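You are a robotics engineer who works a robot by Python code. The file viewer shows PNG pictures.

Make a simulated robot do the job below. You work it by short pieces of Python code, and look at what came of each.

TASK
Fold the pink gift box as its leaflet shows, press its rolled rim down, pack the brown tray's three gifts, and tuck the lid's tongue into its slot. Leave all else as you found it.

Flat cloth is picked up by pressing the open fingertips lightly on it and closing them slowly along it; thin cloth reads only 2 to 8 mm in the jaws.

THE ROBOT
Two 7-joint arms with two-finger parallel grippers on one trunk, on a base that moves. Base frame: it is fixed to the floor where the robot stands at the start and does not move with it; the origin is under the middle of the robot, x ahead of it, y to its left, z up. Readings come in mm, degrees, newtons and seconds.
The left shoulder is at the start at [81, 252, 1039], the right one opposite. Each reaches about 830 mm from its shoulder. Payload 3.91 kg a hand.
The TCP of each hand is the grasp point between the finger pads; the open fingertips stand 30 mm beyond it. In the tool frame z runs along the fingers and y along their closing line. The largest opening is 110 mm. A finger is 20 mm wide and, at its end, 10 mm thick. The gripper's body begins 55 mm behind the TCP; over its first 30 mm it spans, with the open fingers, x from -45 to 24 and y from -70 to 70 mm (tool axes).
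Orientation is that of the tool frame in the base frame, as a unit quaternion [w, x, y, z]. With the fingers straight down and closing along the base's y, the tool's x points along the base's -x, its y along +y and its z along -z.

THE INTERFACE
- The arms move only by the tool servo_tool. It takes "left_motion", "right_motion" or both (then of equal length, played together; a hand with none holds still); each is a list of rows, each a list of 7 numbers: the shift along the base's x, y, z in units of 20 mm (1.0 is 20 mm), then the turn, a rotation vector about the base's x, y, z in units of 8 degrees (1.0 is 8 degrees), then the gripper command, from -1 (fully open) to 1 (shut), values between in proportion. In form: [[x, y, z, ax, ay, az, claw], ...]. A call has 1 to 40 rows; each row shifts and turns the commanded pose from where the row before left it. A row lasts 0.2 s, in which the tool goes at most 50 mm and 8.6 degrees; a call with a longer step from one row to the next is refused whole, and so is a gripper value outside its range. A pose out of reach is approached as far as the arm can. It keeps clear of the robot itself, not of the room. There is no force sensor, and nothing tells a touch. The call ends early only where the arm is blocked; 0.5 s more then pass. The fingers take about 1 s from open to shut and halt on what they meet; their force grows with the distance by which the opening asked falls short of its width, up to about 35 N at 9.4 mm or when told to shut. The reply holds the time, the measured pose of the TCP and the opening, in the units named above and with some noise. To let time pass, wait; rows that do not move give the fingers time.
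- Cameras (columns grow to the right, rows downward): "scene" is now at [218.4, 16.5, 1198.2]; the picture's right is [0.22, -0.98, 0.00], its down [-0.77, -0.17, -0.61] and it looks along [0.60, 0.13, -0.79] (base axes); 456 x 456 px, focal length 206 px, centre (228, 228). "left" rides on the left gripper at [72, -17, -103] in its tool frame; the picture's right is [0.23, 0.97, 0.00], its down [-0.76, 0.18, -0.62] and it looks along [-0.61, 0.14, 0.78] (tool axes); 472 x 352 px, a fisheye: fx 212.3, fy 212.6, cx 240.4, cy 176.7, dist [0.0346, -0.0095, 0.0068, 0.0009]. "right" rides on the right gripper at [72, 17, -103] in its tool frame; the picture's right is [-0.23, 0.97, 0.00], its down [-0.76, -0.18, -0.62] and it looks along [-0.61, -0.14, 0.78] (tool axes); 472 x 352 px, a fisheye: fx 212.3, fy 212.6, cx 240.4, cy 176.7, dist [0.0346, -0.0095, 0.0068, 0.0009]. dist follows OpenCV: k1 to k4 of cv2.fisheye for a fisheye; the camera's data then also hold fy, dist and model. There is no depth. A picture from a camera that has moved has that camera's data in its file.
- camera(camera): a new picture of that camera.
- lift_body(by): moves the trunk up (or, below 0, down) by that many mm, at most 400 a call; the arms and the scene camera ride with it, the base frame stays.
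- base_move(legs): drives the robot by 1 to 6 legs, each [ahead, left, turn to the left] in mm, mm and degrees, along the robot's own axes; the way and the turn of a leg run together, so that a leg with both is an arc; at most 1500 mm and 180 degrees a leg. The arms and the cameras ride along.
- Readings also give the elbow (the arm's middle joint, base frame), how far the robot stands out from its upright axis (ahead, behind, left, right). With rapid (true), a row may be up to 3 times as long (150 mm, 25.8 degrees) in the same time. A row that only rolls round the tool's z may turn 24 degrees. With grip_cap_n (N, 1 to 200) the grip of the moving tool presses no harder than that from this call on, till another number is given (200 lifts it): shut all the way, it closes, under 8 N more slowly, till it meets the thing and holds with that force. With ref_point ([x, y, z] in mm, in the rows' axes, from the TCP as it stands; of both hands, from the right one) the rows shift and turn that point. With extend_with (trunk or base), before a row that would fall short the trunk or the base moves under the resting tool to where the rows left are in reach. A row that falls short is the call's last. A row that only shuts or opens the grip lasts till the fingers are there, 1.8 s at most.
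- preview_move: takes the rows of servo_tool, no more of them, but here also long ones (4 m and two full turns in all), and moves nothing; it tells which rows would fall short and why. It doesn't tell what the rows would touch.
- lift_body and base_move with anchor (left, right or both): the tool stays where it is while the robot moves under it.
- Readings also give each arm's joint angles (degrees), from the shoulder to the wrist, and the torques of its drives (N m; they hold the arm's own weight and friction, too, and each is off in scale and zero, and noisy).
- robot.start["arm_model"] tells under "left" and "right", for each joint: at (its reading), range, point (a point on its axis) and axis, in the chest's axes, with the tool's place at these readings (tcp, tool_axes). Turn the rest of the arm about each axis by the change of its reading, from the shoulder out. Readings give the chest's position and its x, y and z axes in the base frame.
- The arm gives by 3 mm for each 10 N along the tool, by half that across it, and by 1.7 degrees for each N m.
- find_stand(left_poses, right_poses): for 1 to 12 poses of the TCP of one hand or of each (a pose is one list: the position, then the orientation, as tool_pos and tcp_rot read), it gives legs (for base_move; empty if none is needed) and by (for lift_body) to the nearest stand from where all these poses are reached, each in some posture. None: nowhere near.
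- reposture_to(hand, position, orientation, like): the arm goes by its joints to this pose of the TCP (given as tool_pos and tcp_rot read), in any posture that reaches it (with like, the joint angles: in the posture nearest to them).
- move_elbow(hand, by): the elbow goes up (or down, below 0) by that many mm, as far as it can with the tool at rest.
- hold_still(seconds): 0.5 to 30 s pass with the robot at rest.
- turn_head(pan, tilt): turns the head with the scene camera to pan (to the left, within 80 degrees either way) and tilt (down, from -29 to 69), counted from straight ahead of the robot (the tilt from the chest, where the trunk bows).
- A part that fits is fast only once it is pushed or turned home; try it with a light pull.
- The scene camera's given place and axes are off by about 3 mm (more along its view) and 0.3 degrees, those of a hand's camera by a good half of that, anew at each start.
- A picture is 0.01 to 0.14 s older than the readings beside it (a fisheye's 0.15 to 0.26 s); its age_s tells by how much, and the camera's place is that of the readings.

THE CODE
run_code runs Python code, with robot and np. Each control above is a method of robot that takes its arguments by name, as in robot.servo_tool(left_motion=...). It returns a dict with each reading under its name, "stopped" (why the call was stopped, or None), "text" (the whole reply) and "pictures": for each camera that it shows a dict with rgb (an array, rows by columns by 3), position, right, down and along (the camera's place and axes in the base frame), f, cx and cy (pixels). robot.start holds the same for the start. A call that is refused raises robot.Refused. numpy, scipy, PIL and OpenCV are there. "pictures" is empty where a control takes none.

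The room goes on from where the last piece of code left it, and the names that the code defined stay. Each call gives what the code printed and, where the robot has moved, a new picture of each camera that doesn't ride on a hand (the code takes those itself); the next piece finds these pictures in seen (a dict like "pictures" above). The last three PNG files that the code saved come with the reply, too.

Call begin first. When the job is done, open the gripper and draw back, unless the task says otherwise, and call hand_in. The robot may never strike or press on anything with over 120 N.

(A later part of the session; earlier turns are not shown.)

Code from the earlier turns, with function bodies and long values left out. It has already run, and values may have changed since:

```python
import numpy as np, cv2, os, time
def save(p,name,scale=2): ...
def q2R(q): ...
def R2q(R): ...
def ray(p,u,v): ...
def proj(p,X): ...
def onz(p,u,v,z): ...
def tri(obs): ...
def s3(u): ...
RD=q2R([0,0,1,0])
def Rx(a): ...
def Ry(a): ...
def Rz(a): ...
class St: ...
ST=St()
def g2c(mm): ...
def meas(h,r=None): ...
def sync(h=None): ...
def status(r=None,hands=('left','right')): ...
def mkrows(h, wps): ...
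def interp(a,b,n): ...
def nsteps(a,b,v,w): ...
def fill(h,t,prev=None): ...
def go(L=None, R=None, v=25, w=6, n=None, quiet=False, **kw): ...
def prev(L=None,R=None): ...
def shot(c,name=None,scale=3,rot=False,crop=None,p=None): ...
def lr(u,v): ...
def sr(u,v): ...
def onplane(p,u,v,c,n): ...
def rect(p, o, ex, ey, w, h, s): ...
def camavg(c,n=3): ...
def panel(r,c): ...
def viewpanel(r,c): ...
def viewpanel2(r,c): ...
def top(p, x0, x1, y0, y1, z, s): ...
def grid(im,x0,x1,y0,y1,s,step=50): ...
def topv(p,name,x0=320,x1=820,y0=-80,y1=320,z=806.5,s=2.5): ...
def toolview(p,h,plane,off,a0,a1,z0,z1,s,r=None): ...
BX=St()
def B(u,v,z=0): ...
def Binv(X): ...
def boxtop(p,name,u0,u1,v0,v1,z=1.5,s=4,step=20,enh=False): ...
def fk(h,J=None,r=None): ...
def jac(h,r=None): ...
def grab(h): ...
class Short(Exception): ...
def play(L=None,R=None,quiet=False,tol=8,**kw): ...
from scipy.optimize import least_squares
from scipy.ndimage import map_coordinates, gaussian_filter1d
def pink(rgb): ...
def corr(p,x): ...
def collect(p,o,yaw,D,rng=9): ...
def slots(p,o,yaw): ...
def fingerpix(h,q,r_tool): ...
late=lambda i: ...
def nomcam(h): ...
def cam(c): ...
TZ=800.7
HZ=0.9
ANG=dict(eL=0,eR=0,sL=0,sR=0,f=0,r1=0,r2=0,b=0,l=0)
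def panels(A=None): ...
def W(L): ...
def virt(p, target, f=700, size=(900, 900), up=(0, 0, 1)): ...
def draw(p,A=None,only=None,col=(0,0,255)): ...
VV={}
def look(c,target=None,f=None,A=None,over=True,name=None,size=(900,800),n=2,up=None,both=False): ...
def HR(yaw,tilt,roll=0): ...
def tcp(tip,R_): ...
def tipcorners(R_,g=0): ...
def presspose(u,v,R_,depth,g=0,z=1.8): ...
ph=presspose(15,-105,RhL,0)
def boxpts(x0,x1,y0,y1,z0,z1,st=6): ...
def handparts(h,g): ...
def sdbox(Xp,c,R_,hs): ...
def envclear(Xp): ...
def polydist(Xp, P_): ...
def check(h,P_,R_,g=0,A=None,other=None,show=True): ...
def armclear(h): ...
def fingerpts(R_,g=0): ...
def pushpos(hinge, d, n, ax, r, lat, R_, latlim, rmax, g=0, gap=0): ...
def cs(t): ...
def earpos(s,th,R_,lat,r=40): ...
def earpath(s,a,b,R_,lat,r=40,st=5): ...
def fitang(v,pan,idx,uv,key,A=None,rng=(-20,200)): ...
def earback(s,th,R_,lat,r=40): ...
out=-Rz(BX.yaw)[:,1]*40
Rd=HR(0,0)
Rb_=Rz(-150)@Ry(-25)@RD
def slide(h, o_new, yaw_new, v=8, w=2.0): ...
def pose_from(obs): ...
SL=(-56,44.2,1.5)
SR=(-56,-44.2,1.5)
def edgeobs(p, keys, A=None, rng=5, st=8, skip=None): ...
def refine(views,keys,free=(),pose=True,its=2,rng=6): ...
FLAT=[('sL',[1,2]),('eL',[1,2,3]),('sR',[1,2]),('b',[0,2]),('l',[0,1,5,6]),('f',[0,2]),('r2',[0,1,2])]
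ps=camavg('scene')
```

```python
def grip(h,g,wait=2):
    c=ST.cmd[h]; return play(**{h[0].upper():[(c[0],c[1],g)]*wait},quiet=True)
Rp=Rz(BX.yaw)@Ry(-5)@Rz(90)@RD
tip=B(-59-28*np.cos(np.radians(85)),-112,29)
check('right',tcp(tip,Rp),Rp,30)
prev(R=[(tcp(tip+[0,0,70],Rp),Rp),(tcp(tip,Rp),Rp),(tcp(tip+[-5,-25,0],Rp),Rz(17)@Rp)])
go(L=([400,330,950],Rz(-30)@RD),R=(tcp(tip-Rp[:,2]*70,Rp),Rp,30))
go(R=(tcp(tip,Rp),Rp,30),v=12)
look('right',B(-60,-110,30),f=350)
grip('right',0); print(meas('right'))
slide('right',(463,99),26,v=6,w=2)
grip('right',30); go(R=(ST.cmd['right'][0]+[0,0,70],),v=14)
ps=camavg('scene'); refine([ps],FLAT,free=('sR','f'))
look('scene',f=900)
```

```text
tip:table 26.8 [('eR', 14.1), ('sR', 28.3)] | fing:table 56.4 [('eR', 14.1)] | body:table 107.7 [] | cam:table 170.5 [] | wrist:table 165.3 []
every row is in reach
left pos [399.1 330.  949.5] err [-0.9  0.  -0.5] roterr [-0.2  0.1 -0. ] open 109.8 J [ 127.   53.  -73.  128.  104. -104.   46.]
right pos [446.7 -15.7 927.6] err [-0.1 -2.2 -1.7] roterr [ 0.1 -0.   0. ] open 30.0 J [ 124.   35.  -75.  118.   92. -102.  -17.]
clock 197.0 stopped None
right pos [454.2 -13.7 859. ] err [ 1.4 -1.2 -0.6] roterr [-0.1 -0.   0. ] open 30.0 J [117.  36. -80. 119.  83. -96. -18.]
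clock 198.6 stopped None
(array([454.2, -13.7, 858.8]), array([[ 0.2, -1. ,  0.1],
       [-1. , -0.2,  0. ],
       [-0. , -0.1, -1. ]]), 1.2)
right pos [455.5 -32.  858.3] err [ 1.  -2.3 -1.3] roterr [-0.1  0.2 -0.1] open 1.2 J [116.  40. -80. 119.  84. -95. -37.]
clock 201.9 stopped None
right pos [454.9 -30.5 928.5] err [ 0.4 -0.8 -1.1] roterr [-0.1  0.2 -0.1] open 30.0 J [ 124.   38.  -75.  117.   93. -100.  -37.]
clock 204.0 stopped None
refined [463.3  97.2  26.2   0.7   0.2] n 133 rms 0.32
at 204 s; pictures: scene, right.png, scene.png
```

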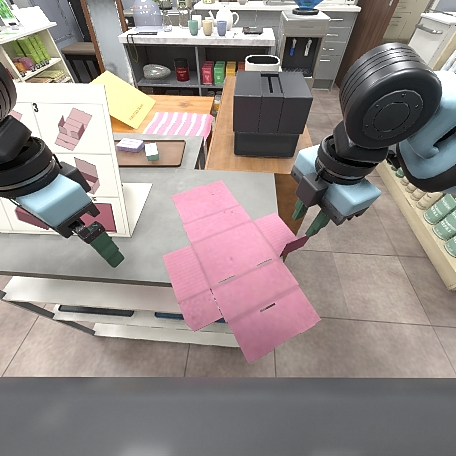

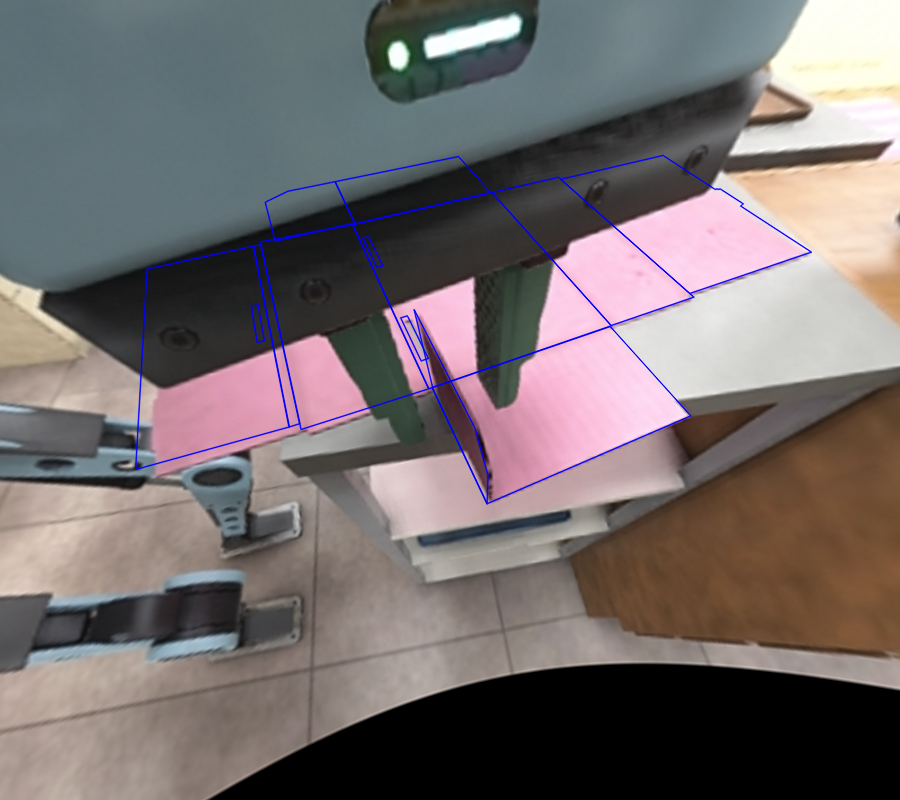

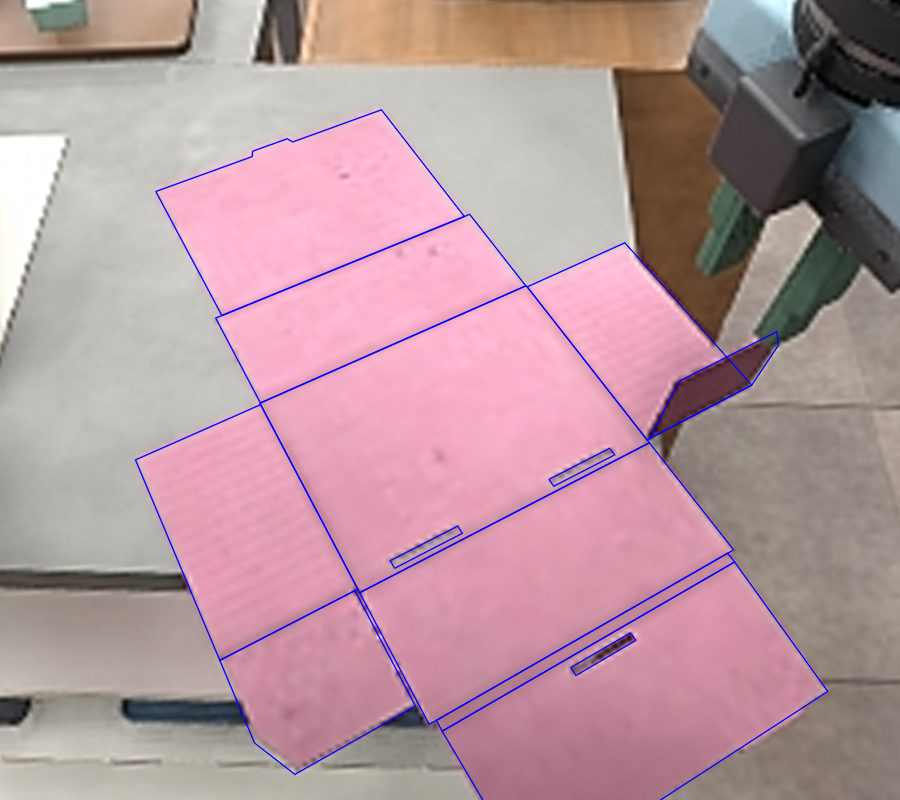

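```python
ANG.update(f=0,sR=0)
go(R=([470,-110,980],Rz(70)@Ry(-20)@RD,0),L=([430,380,960],Rz(-50)@Ry(-30)@RD,0))
r=robot.base_move(legs=[[-100,0,0]]); ST.last=r; print(r['stopped'],r['robot x, y, heading']); sync()
ST.last=robot.turn_head(pan=0,tilt=45); sync()
ps=camavg('scene'); refine([ps],FLAT)
for yw in (90,70,50):
    RhR=HR(yw,25); phR=presspose(12,105,RhR,0); prev(R=[(phR+[0,0,80],RhR),(phR,RhR)])
for tl in (75,60,45):
    ReL=HR(-90,tl); prev(L=[(tcp(B(-99,200,40),ReL),ReL),(tcp(B(-99,200,-30),ReL),ReL),(tcp(B(-99,125,-30),ReL),ReL),(tcp(B(-30,125,50),ReL),ReL)])
```

```text
left pos [428.8 380.8 960.3] err [-1.2  0.8  0.3] roterr [ 0.1 -0.3 -0.3] open 0.0 J [116.  78. -64. 133.  98. -75.   6.]
right pos [ 470.8 -111.   978.2] err [ 0.8 -1.  -1.8] roterr [0.2 0.2 0.1] open 0.0 J [120.  57. -65. 117. 102. -91.  -9.]
clock 206.3 stopped None
None [-99.7, 109.4, -0.1]
refined [462.6  96.8  26.3] n 106 rms 0.41
every row is in reach
every row is in reach
every row is in reach
left hand would fall short: row 1 (row 1: joint 4 at its end (1 is at the shoulder); short by 87.0 mm and 23.0 degrees; another posture of the arm reaches the last pose; with extend_with the robot looks for a place from which the rows are in reach)
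left hand would fall short: row 1, 2 (row 1: joint 4 at its end (1 is at the shoulder); short by 77.0 mm and 14.0 degrees; another posture of the arm reaches the last pose; with extend_with the robot looks for a place from which the rows are in reach)
left hand would fall short: row 1, 2 (row 1: joint 4 at its end (1 is at the shoulder); short by 61.0 mm and 7.0 degrees; another posture of the arm reaches the last pose; with extend_with the robot looks for a place from which the rows are in reach)
at 209 s; pictures: scene
```

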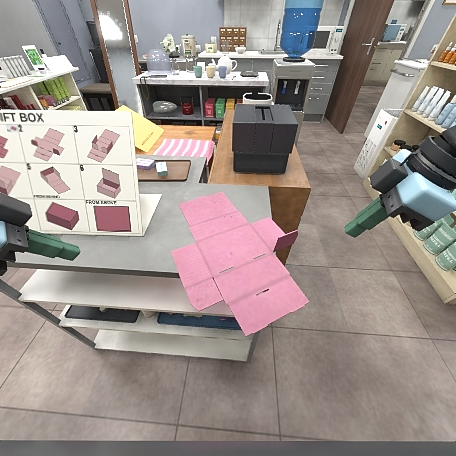

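```python
RhR=HR(70,25); phR=presspose(15,103,RhR,0); check('right',phR,RhR)
for yw,tl in ((-100,65),(-105,60),(-110,65)):
    ReL=HR(yw,tl); print(yw,tl)
    stg=lambda v,z:(tcp(B(-99,v,z),ReL),ReL,0)
    prev(L=[stg(168,40),stg(168,-30),stg(128,-30)]+earpath(1,0,128,ReL,128,42,32))
    check('left',*stg(128,-30),other=(phR,RhR,0))
    for t in (0,45,90,128): check('left',*earpath(1,t,t,ReL,128,42)[0],A=dict(eL=t),other=(phR,RhR,0))
```

```text
tip:table 1.8 [('sL', 0.0), ('base', 7.8)] | fing:table 29.0 [('base', 27.2), ('sL', 27.2)] | body:table 72.5 [] | cam:table 76.3 [] | wrist:table 116.8 []
-100 65
every row is in reach
tip:table 54.8 [('eL', 8.3), ('sL', 26.8)] | fing:table 60.5 [('eL', 6.7), ('sL', 21.5)] | body:table 29.2 [] | cam:table 112.7 [] | wrist:table 79.3 [] | other 75.1
tip:table 56.5 [('eL', -0.0), ('sL', 27.3)] | fing:table 62.2 [('eL', -0.0), ('sL', 22.7)] | body:table 32.2 [] | cam:table 114.2 [] | wrist:table 83.4 [] | other 75.9
tip:table 65.8 [('eL', 3.6)] | fing:table 73.4 [('eL', 0.2)] | body:table 47.2 [] | cam:table 121.2 [] | wrist:table 104.3 [] | other 66.5
tip:table 49.4 [('eL', 0.3)] | fing:table 62.5 [('eL', 8.2)] | body:table 57.2 [] | cam:table 95.5 [] | wrist:table 102.4 [] | other 41.8
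tip:table 35.8 [('eL', 0.0)] | fing:table 49.6 [('eL', 12.7)] | body:table 56.4 [] | cam:table 70.7 [] | wrist:table 88.0 [] | other 41.4
-105 60
every row is in reach
tip:table 54.7 [('eL', 6.3), ('sL', 25.0)] | fing:table 57.7 [('eL', 2.7), ('sL', 18.2)] | body:table 21.2 [] | cam:table 100.5 [] | wrist:table 70.9 [] | other 64.9
tip:table 56.4 [('eL', 2.9), ('sL', 26.3)] | fing:table 59.4 [('eL', -0.0), ('sL', 20.0)] | body:table 23.4 [] | cam:table 102.2 [] | wrist:table 74.0 [] | other 66.8
tip:table 68.1 [('eL', 5.7)] | fing:table 73.3 [('eL', 1.5)] | body:table 44.2 [] | cam:table 113.1 [] | wrist:table 100.3 [] | other 56.2
tip:table 53.3 [('eL', 4.3)] | fing:table 66.0 [('eL', 6.2)] | body:table 64.1 [] | cam:table 90.5 [] | wrist:table 107.2 [] | other 41.7
tip:table 36.1 [('eL', 0.0)] | fing:table 51.3 [('eL', 12.2)] | body:table 64.0 [] | cam:table 60.9 [] | wrist:table 92.3 [] | other 41.3
-110 65
every row is in reach
tip:table 55.0 [('eL', 8.3), ('sL', 23.6)] | fing:table 56.0 [('eL', 5.1), ('sL', 15.6)] | body:table 13.1 [('sL', 26.2)] | cam:table 88.6 [] | wrist:table 54.8 [] | other 59.3
tip:table 56.8 [('eL', 2.4), ('sL', 24.1)] | fing:table 57.7 [('eL', -0.0), ('sL', 17.1)] | body:table 15.3 [('sL', 28.5)] | cam:table 90.0 [] | wrist:table 59.0 [] | other 61.9
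tip:table 68.0 [('eL', 5.6)] | fing:table 70.1 [('eL', 0.6)] | body:table 32.9 [] | cam:table 100.2 [] | wrist:table 84.6 [] | other 58.1
tip:table 54.2 [('eL', 4.3)] | fing:table 63.5 [('eL', 4.2)] | body:table 56.2 [] | cam:table 76.9 [] | wrist:table 92.3 [] | other 43.2
tip:table 35.6 [('eL', 0.0)] | fing:table 48.1 [('eL', 10.2)] | body:table 56.5 [] | cam:table 44.6 [] | wrist:table 76.9 [] | other 41.8
at 209 s; pictures: scene
```

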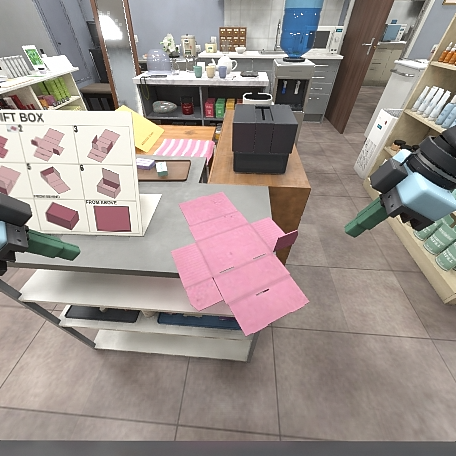

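```python
ReL=HR(-100,65); stg=lambda v,z:(tcp(B(-100,v,z),ReL),ReL,0)
go(L=[([340,330,900],ReL),stg(170,50),stg(170,-30)],R=[(phR+[0,-60,130],RhR),(phR+[0,0,50],RhR),(phR+[0,0,6],RhR)],v=20)
print(armclear('left'),armclear('right'))
go(R=(phR-[0,0,4.5],),v=4)
go(L=stg(132,-30),v=10)
go(L=earpath(1,0,127,ReL,132,42),v=6)
look('right',B(-60,110,20),f=420,A=dict(eL=127),name='a')
go(L=earpath(1,122,62,ReL,132,42),v=6)
look('scene',B(-60,100,10),f=1500,A=dict(eL=85));look('right',B(-60,110,20),f=420,A=dict(eL=85))
```

```text
left pos [291.4 231.6 782.9] err [ 1.4  0.6 -0.5] roterr [ 0.4 -0.   0.2] open 0.0 J [ 86.  68. -87. 132.  83. -13. -27.]
right pos [430.6 184.5 840.5] err [-1.2  1.3  0.6] roterr [-0.1  0.1 -0.2] open 0.0 J [111.  10. -77.  82.  87. -76. -27.]
clock 214.4 stopped None
('left', 'table', 109) ('right', 'table', 112)
right pos [431.8 184.  833. ] err [-0.   0.8  3.6] roterr [ 0.2  0.1 -0.1] open 0.0 J [110.  10. -78.  82.  87. -75. -28.]
clock 215.3 stopped None
left pos [306.8 195.6 784.1] err [-0.  -1.3  0.7] roterr [0.3 0.  0.2] open 0.0 J [ 86.  60. -84. 129.  68. -17. -10.]
clock 216.5 stopped None
left pos [356.  221.  856.2] err [ 0.4 -0.  -0.5] roterr [ 0.4 -0.   0.2] open 0.0 J [ 95.  63. -77. 126.  96. -25. -27.]
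clock 223.1 stopped None
left pos [309.6 197.8 841.1] err [ 0.8 -0.1 -0.1] roterr [ 0.3 -0.   0.1] open 0.0 J [ 90.  62. -79. 134.  72. -23.  -7.]
clock 226.1 stopped None
at 226 s; pictures: scene, a.png, scene.png, right.png
```

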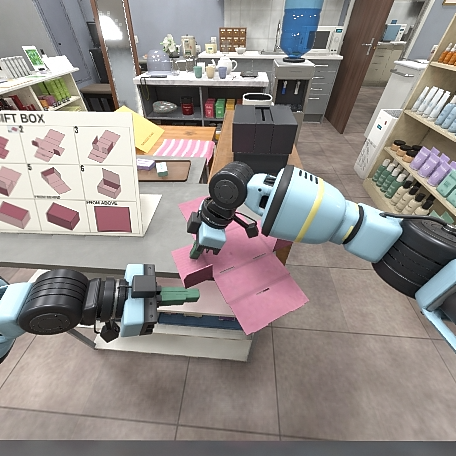

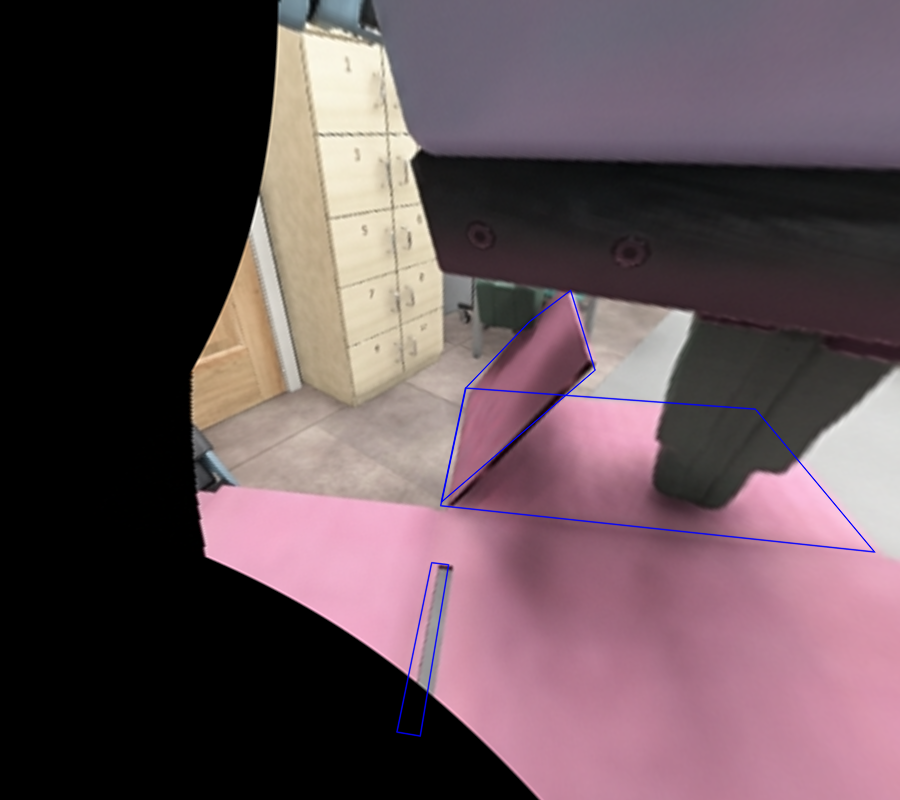

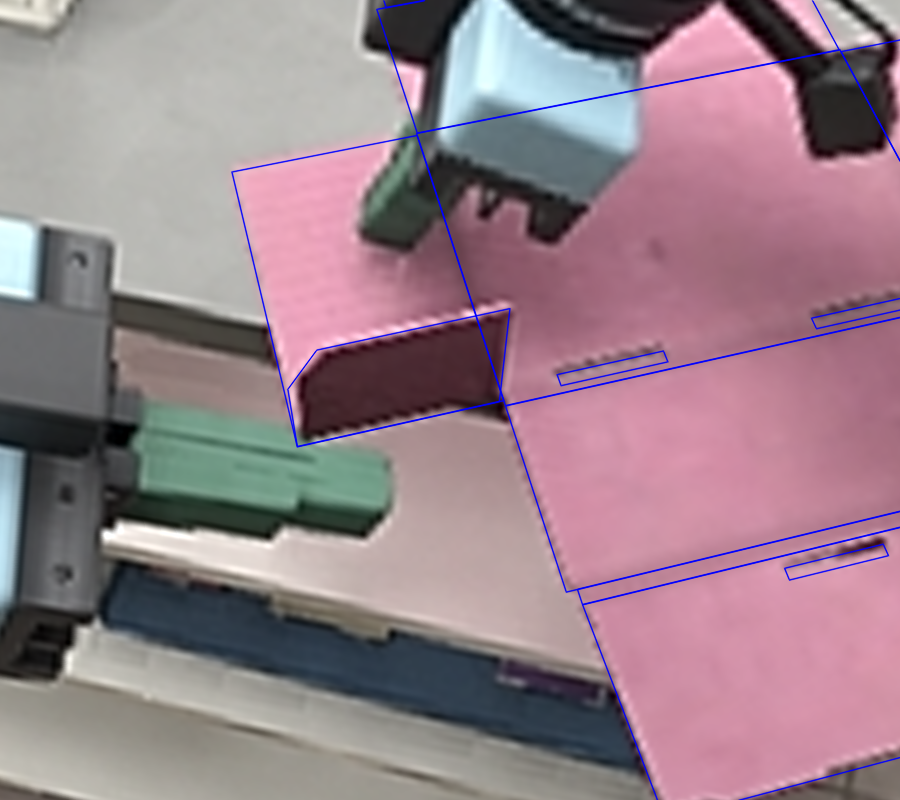

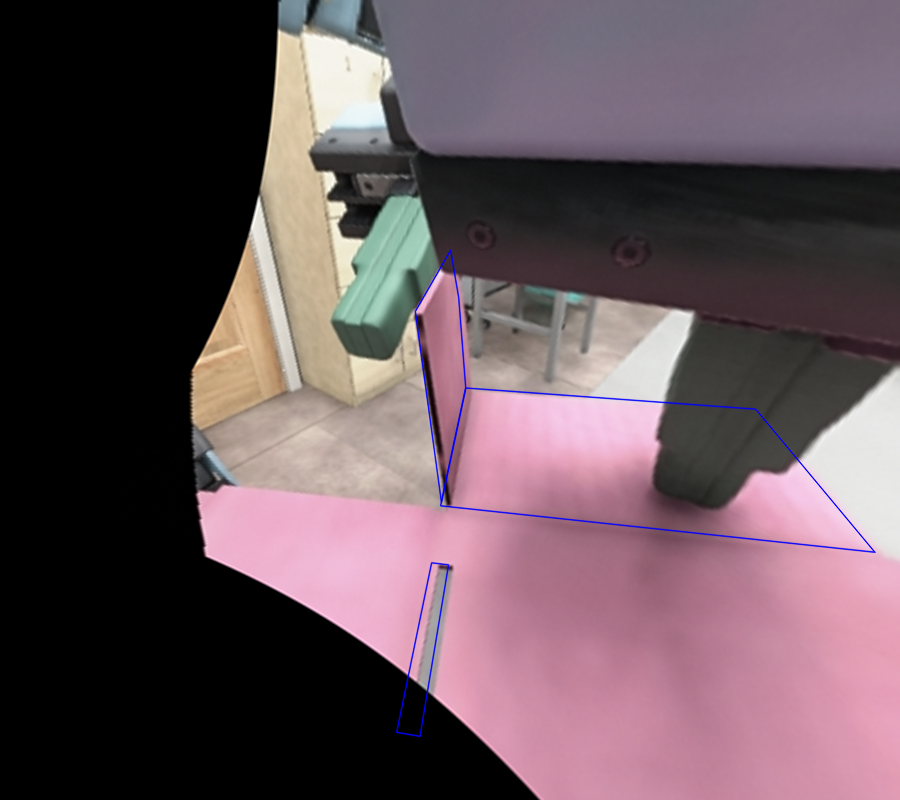

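```python
ANG['eL']=84
def sidepos(s,th,R_,lat,r=50):
    c,sn=cs(th)
    return pushpos([0,s*82,HZ],[0,s*c,sn],[0,-s*sn,c],[1,0,0],r,lat,R_,(-59,57),67.8)
def sidepath(s,a,b,R_,lat,r=50,st=5):
    f=lambda x,t: x(t) if callable(x) else x
    return [(tcp(B(*sidepos(s,t,R_,f(lat,t),f(r,t))),R_),R_,0) for t in np.linspace(a,b,int(abs(b-a)/st)+1)]
go(R=(phR+[0,0,25],),v=8,quiet=True)
ps=camavg('scene'); refine([ps,camavg('right')],FLAT)
phR=presspose(10,15,RhR,0)
RsL=HR(-92,65)
latf=lambda t: np.interp(t,[25,70],[-46,-15]); rf=lambda t: np.interp(t,[0,40],[54,50])
st2=lambda v,z:(tcp(B(-46,v,z),RsL),RsL,0)
prev(L=[stg(170,40),st2(170,40),st2(170,-26),st2(136,-26)]+sidepath(1,0,92,RsL,latf,rf,30))
check('left',*st2(170,-26));check('left',*st2(136,-26),other=(phR,RhR,0))
for t in (0,15,30,45,70,92):
    check('left',*sidepath(1,t,t,RsL,latf,rf)[0],A=dict(sL=t),other=(phR,RhR,0))
for t in (45,70,92): check('right',phR,RhR,A=dict(sL=t))
```

```text
refined [463.4  97.4  26.5] n 110 rms 0.52
every row is in reach
tip:table 30.0 [('sL', 22.8), ('eL', 23.4)] | fing:table 39.5 [] | body:table 19.7 [] | cam:table 106.5 [] | wrist:table 75.2 []
tip:table 12.7 [('sL', 7.5), ('eL', 8.6)] | fing:table 22.2 [('sL', 9.2), ('eL', 10.0)] | body:table 3.3 [] | cam:table 89.3 [] | wrist:table 59.1 [] | other 115.1
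tip:table 12.7 [('sL', -0.0), ('eL', 2.7)] | fing:table 22.6 [('sL', 8.4), ('eL', 8.7)] | body:table 4.6 [] | cam:table 89.2 [] | wrist:table 63.0 [] | other 113.4
tip:table 14.8 [('sL', 0.0), ('eL', 2.7)] | fing:table 26.8 [('sL', 11.2), ('eL', 12.1)] | body:table 15.5 [] | cam:table 89.3 [] | wrist:table 73.2 [] | other 112.1
tip:table 14.0 [('sL', -0.0), ('eL', 5.5)] | fing:table 29.4 [('sL', 13.1), ('eL', 14.3)] | body:table 30.1 [] | cam:table 84.7 [] | wrist:table 79.8 [] | other 107.7
tip:table 19.7 [('sL', 0.0), ('eL', 15.8)] | fing:table 33.6 [('sL', 16.5), ('eL', 22.0)] | body:table 42.1 [] | cam:table 74.9 [] | wrist:table 79.9 [] | other 100.7
tip:table 36.0 [('sL', 0.0)] | fing:table 48.7 [('sL', 23.4)] | body:table 58.3 [] | cam:table 55.0 [] | wrist:table 81.2 [] | other 85.8
tip:table 42.0 [('sL', 0.0)] | fing:table 54.7 [('sL', 27.6)] | body:table 64.3 [] | cam:table 45.7 [] | wrist:table 82.8 [] | other 65.1
tip:table 1.8 [('base', 0.0)] | fing:table 29.0 [('base', 27.2)] | body:table 72.5 [] | cam:table 79.5 [('eR', 15.1)] | wrist:table 116.8 []
tip:table 1.8 [('base', 0.0)] | fing:table 29.0 [('base', 27.2)] | body:table 72.5 [('eL', 26.8)] | cam:table 79.5 [('eR', 15.1)] | wrist:table 116.8 []
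tip:table 1.8 [('base', 0.0)] | fing:table 29.0 [('base', 27.2)] | body:table 72.5 [('eL', 29.2)] | cam:table 79.5 [('eR', 15.1)] | wrist:table 116.8 []
at 227 s; pictures: scene
```

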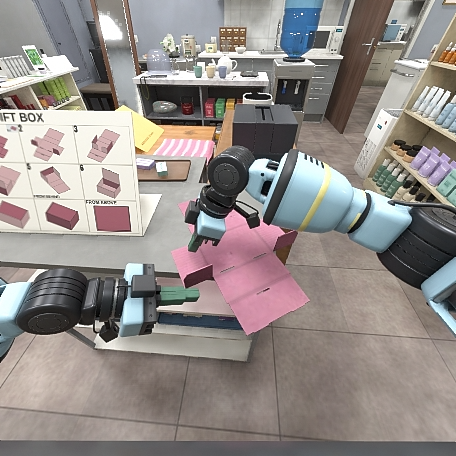

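```python
phR=presspose(14,28,RhR,0); RsL=HR(-86,57)
st2=lambda v,z:(tcp(B(-46,v,z),RsL),RsL,0)
prev(L=[stg(170,40),st2(168,40),st2(168,-28),st2(138,-28)]+sidepath(1,0,92,RsL,latf,rf,30))
rf=lambda t: np.interp(t,[0,40],[56,50])
check('left',*st2(168,-28));check('left',*st2(138,-28),other=(phR,RhR,0))
for t in (0,15,92): check('left',*sidepath(1,t,t,RsL,latf,rf)[0],A=dict(sL=t),other=(phR,RhR,0))
check('right',phR,RhR,A=dict(sL=75))
```

```text
every row is in reach
tip:table 28.5 [('sL', 22.9), ('eL', 23.1)] | fing:table 39.4 [] | body:table 29.0 [] | cam:table 117.4 [] | wrist:table 88.7 []
tip:table 13.2 [('sL', 6.6), ('eL', 6.8)] | fing:table 24.2 [('sL', 7.3), ('eL', 7.3)] | body:table 14.8 [] | cam:table 102.5 [] | wrist:table 75.4 [] | other 107.1
tip:table 13.2 [('sL', -0.0), ('eL', 1.4)] | fing:table 24.8 [('eL', 6.2), ('sL', 7.5)] | body:table 17.7 [] | cam:table 102.8 [] | wrist:table 80.3 [] | other 105.1
tip:table 15.1 [('sL', 0.0), ('eL', 1.6)] | fing:table 31.1 [('eL', 9.7), ('sL', 10.1)] | body:table 29.8 [] | cam:table 103.7 [] | wrist:table 91.9 [] | other 103.0
tip:table 42.7 [('sL', -0.0)] | fing:table 59.1 [('sL', 26.1)] | body:table 76.4 [] | cam:table 70.0 [] | wrist:table 105.1 [] | other 56.2
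tip:table 1.8 [('base', 0.0)] | fing:table 29.0 [('base', 27.2)] | body:table 72.5 [('eL', 19.9)] | cam:table 76.8 [('eR', 15.2)] | wrist:table 116.8 []
at 227 s; pictures: scene
```

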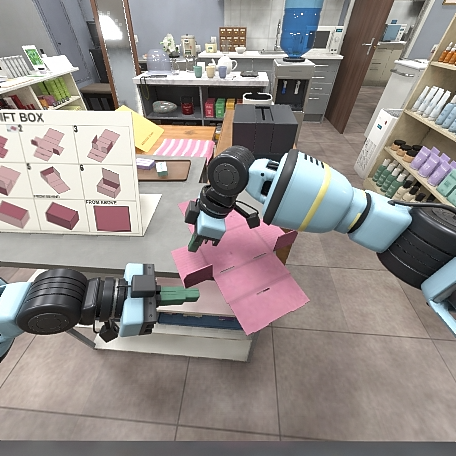

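```python
go(L=[stg(170,40),st2(168,40),st2(168,-28)],R=[(phR+[0,0,25],RhR),(phR+[0,0,6],RhR)],v=16)
go(R=(phR-[0,0,5],),v=4)
go(L=st2(138,-28),v=10)
go(L=sidepath(1,0,88,RsL,latf,rf),v=6)
look('scene',B(-40,60,20),f=1500,A=dict(sL=88));look('right',B(-40,80,20),f=350,A=dict(sL=88));look('left',B(-20,80,30),f=350,A=dict(sL=88))
```

```text
left pos [333.8 248.2 788.3] err [-0.6 -0.7 -0.7] roterr [ 0.1 -0.  -0.1] open 0.0 J [ 84.  66. -77. 133.  50. -27.  15.]
right pos [465.1 118.1 840.3] err [0.3 2.  0.4] roterr [-0.1  0.2 -0.2] open 0.0 J [110.  18. -75.  81.  90. -78. -36.]
clock 230.4 stopped None
right pos [465.3 117.6 832.1] err [0.5 1.5 3.2] roterr [ 0.   0.1 -0.1] open 0.0 J [110.  18. -75.  81.  90. -78. -36.]
clock 231.2 stopped None
left pos [348.8 222.6 789.4] err [1.  0.6 0.4] roterr [ 0.2 -0.1 -0. ] open 0.0 J [ 86.  60. -78. 130.  46. -30.  19.]
clock 232.4 stopped None
left pos [395.3 194.5 867.8] err [-1.2  0.6  0.1] roterr [ 0.2 -0.1 -0. ] open 0.0 J [ 98.  53. -74. 126.  61. -40.  17.]
clock 238.9 stopped None
at 239 s; pictures: scene, scene.png, right.png, left.png
```

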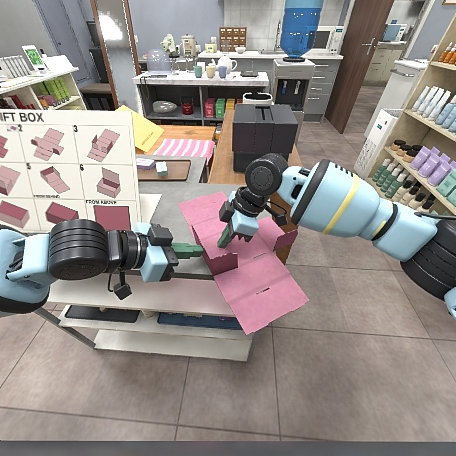

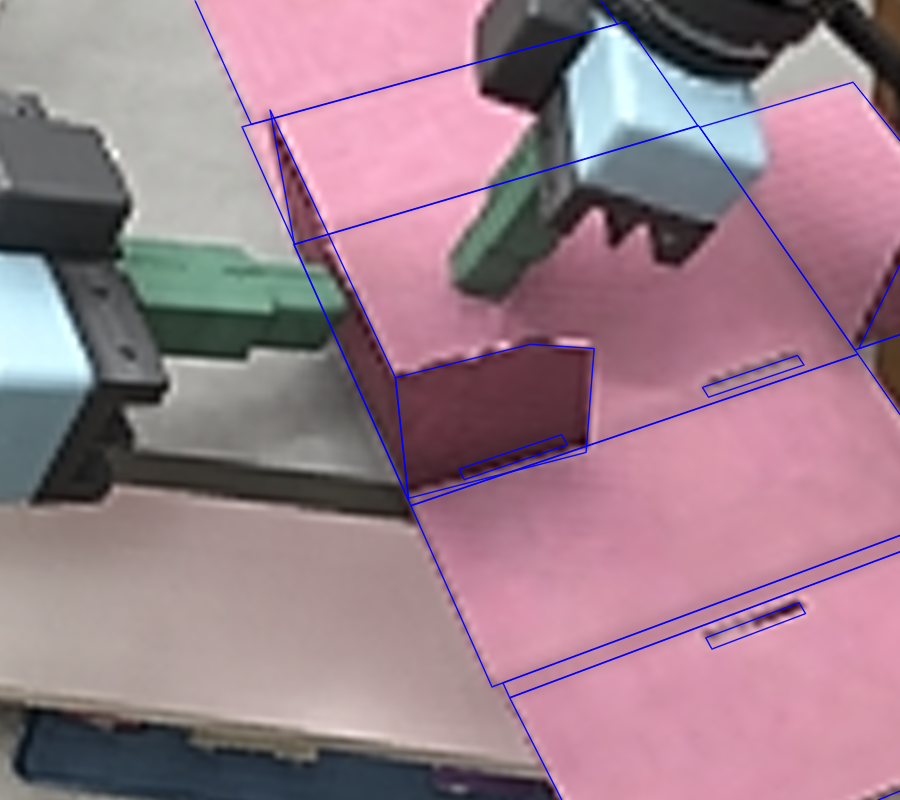

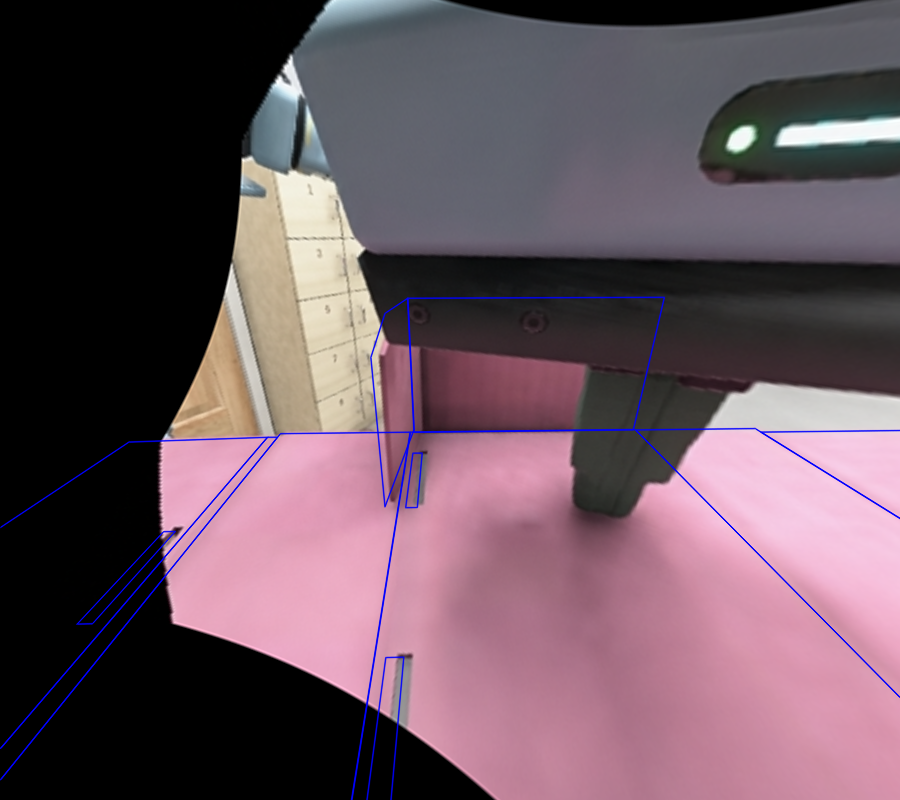

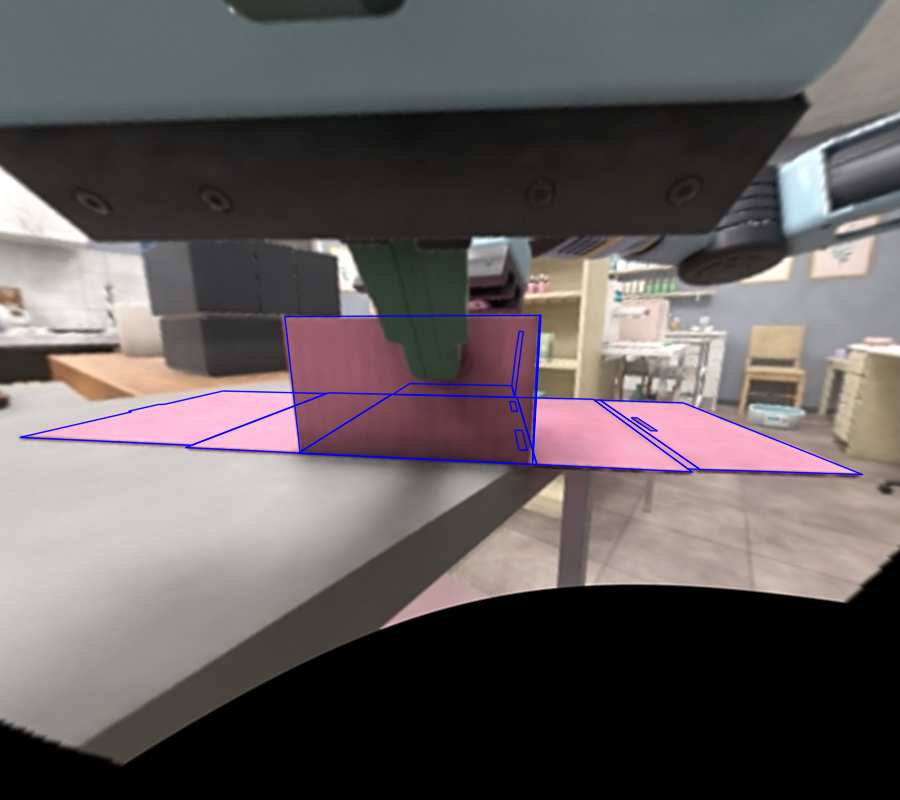

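```python
go(L=sidepath(1,90,93,RsL,latf,rf,st=1),v=3)
look('scene',B(-40,60,20),f=1500,A=dict(sL=92),name='a')
ST.last=robot.hold_still(seconds=30)
go(L=sidepath(1,90,50,RsL,-25,50),v=6)
look('scene',B(-40,60,20),f=1500,A=dict(sL=70));look('right',B(-40,80,20),f=350,A=dict(sL=70))
```

```text
left pos [398.  189.6 868.3] err [-0.8  0.3  0.1] roterr [ 0.2  0.  -0.2] open 0.0 J [ 99.  52. -75. 126.  60. -39.  18.]
clock 239.9 stopped None
left pos [373.9 218.5 850.1] err [0.4 0.9 0.9] roterr [ 0.1 -0.   0. ] open 0.0 J [ 95.  59. -75. 130.  59. -36.  16.]
clock 272.4 stopped None
at 272 s; pictures: scene, a.png, scene.png, right.png
```

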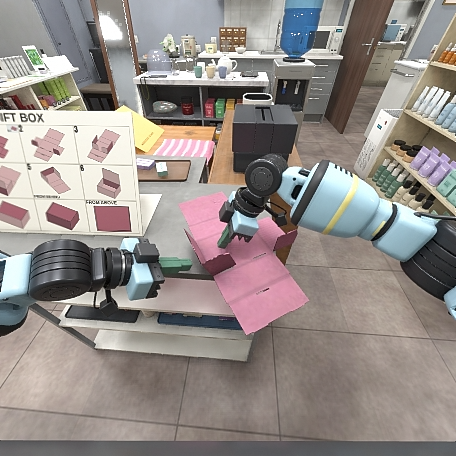

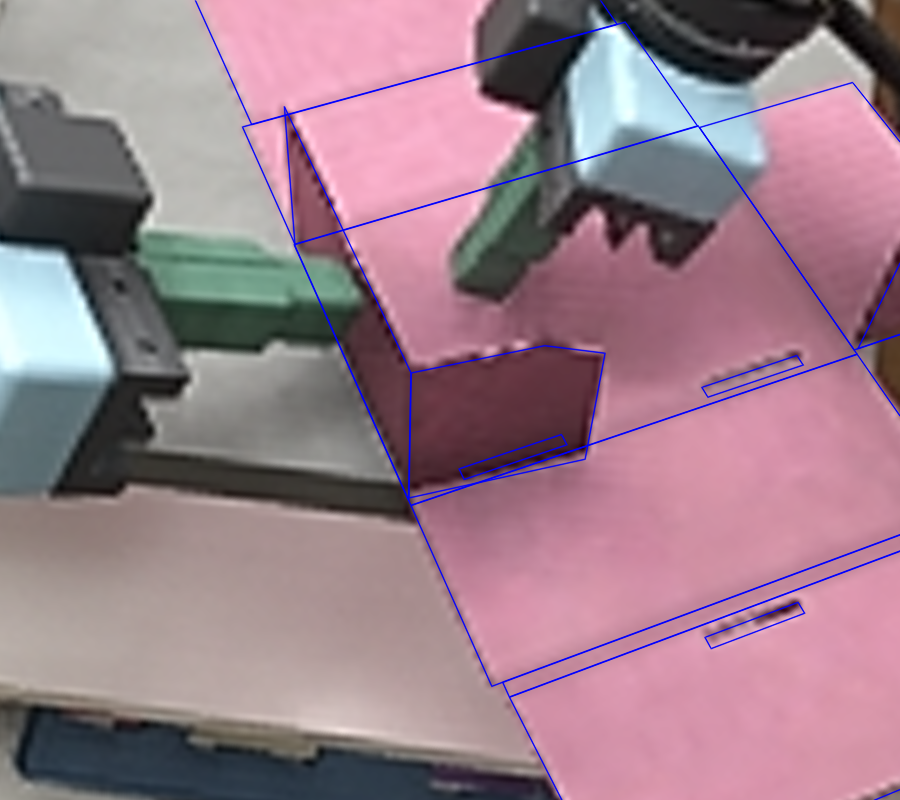

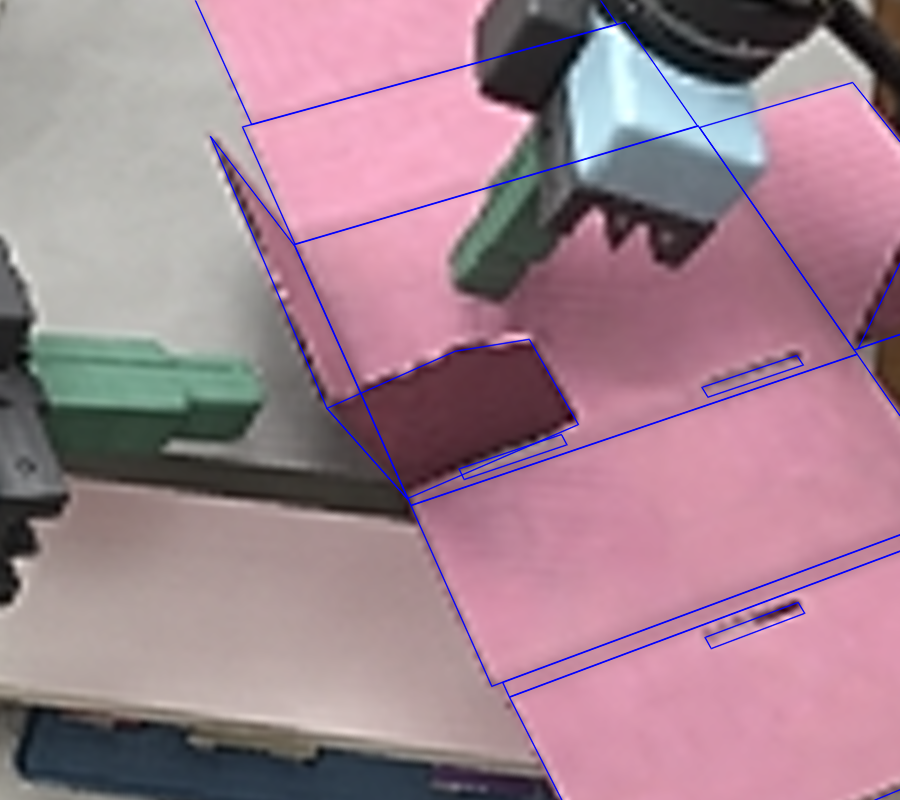

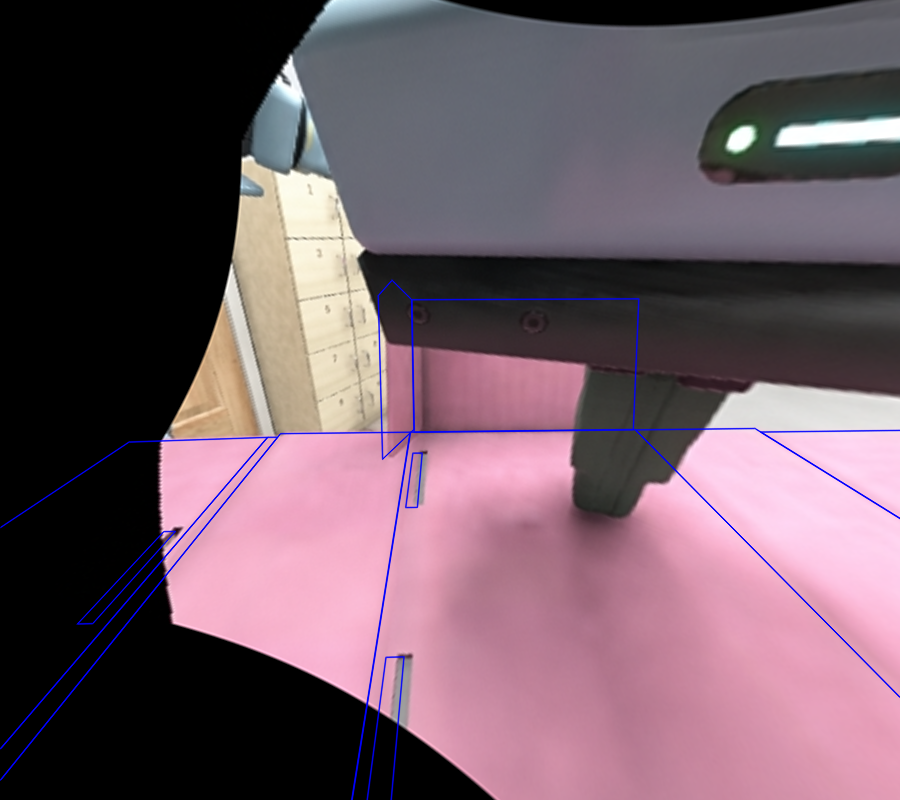

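```python
go(L=sidepath(1,55,90,RsL,-20,50),v=6,quiet=True)
t0=np.array(ST.last['left_joint torques'])
for t in (93,95,97):
    r=go(L=sidepath(1,t,t,RsL,-20,50),v=3,quiet=True)
    F=np.linalg.lstsq(jac('left'),np.array(r['left_joint torques'])-t0,rcond=None)[0]
    print(t,Rz(-BX.yaw)@(meas('left')[0]-ST.cmd['left'][0]),Rz(-BX.yaw)@F,meas('right')[0])
look('scene',B(-40,60,20),f=1500,A=dict(sL=96),name='a');look('right',B(-40,80,20),f=350,A=dict(sL=96))
look('left',B(-20,80,30),f=350,A=dict(sL=96))
```

```text
93 [-0.2  2.  -0.8] [0.2 1.  0.5] [465.6 117.7 832. ]
95 [-0.1  2.8 -0.1] [ 1.1 -2.   0.4] [465.8 117.4 832. ]
97 [0.6 1.4 0.3] [ 1.  -2.1  1.2] [465.2 117.1 833.7]
at 276 s; pictures: scene, a.png, right.png, left.png
```

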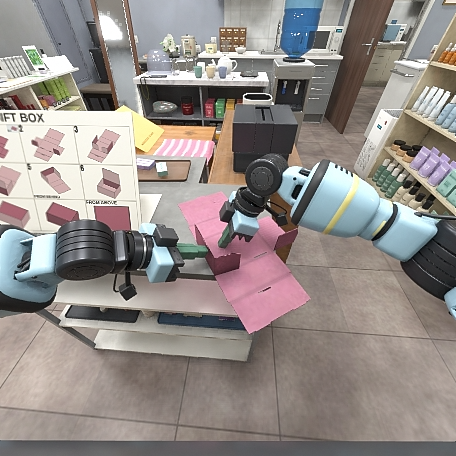

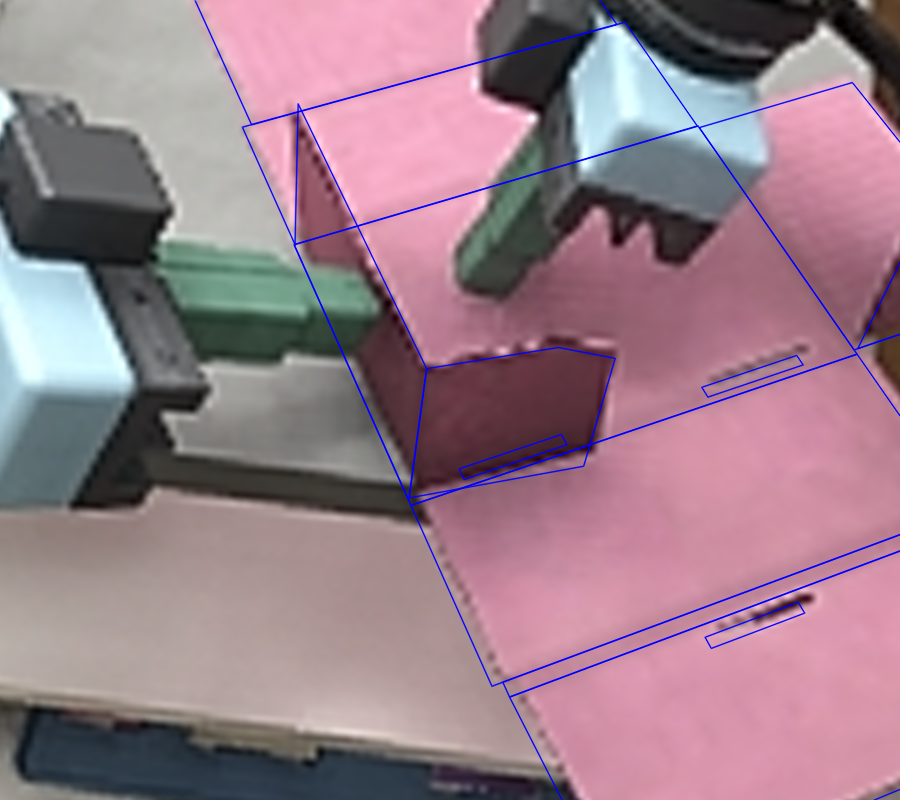

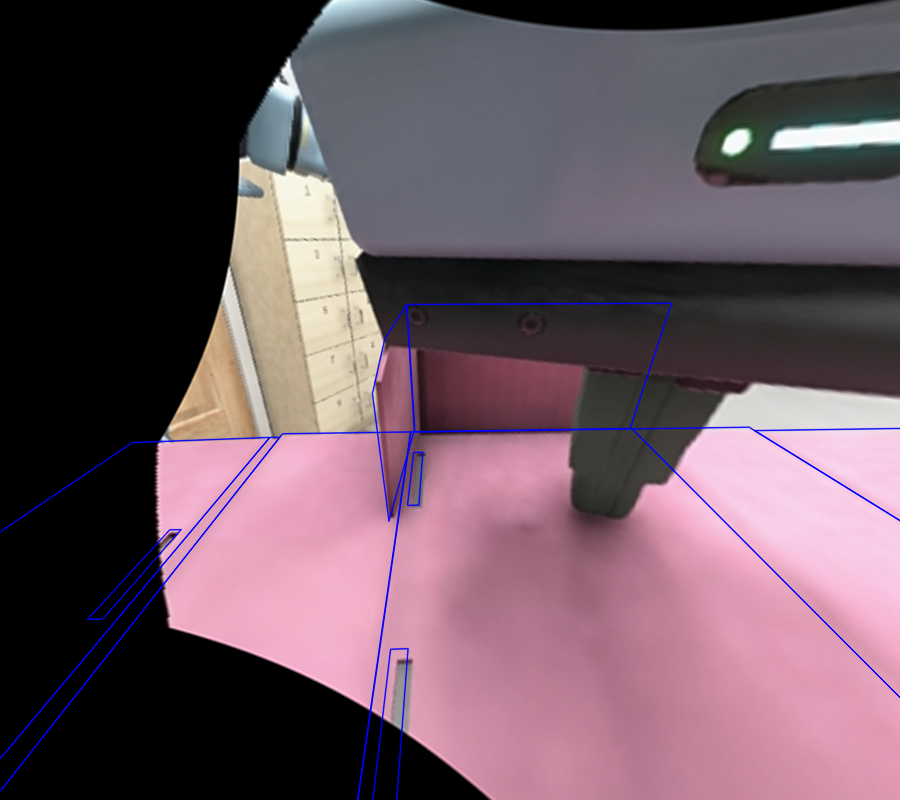

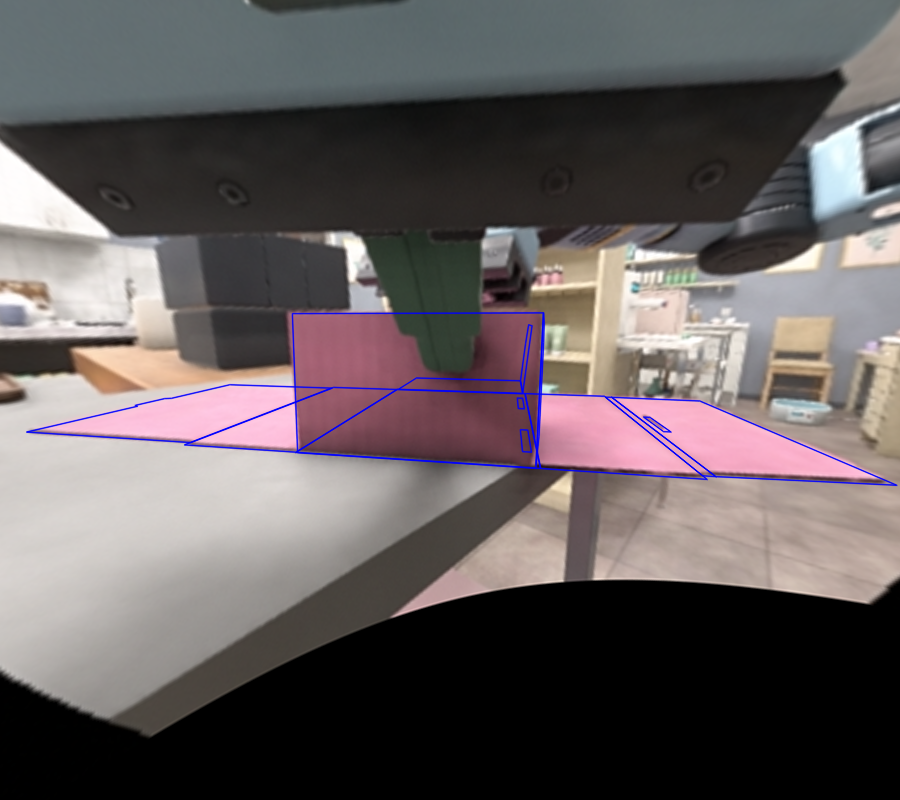

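```python
for _ in range(3): ST.last=robot.hold_still(seconds=30)
go(L=sidepath(1,92,52,RsL,-20,50),v=6)
ps=camavg('scene'); pl=camavg('left')
K2=[('sR',[1,2]),('b',[0,2]),('l',[0,1,5,6]),('f',[0,2]),('r2',[0,1,2])]
refine([ps],K2)
look('scene',B(-40,60,20),f=1500,A=dict(sL=75))
```

```text
left pos [377.6 218.3 849.6] err [-0.9 -0.5 -1. ] roterr [ 0.1 -0.  -0.1] open 0.0 J [ 94.  59. -74. 129.  60. -36.  15.]
clock 368.2 stopped None
refined [464.7  96.   27.2] n 40 rms 0.22
at 368 s; pictures: scene, scene.png
```

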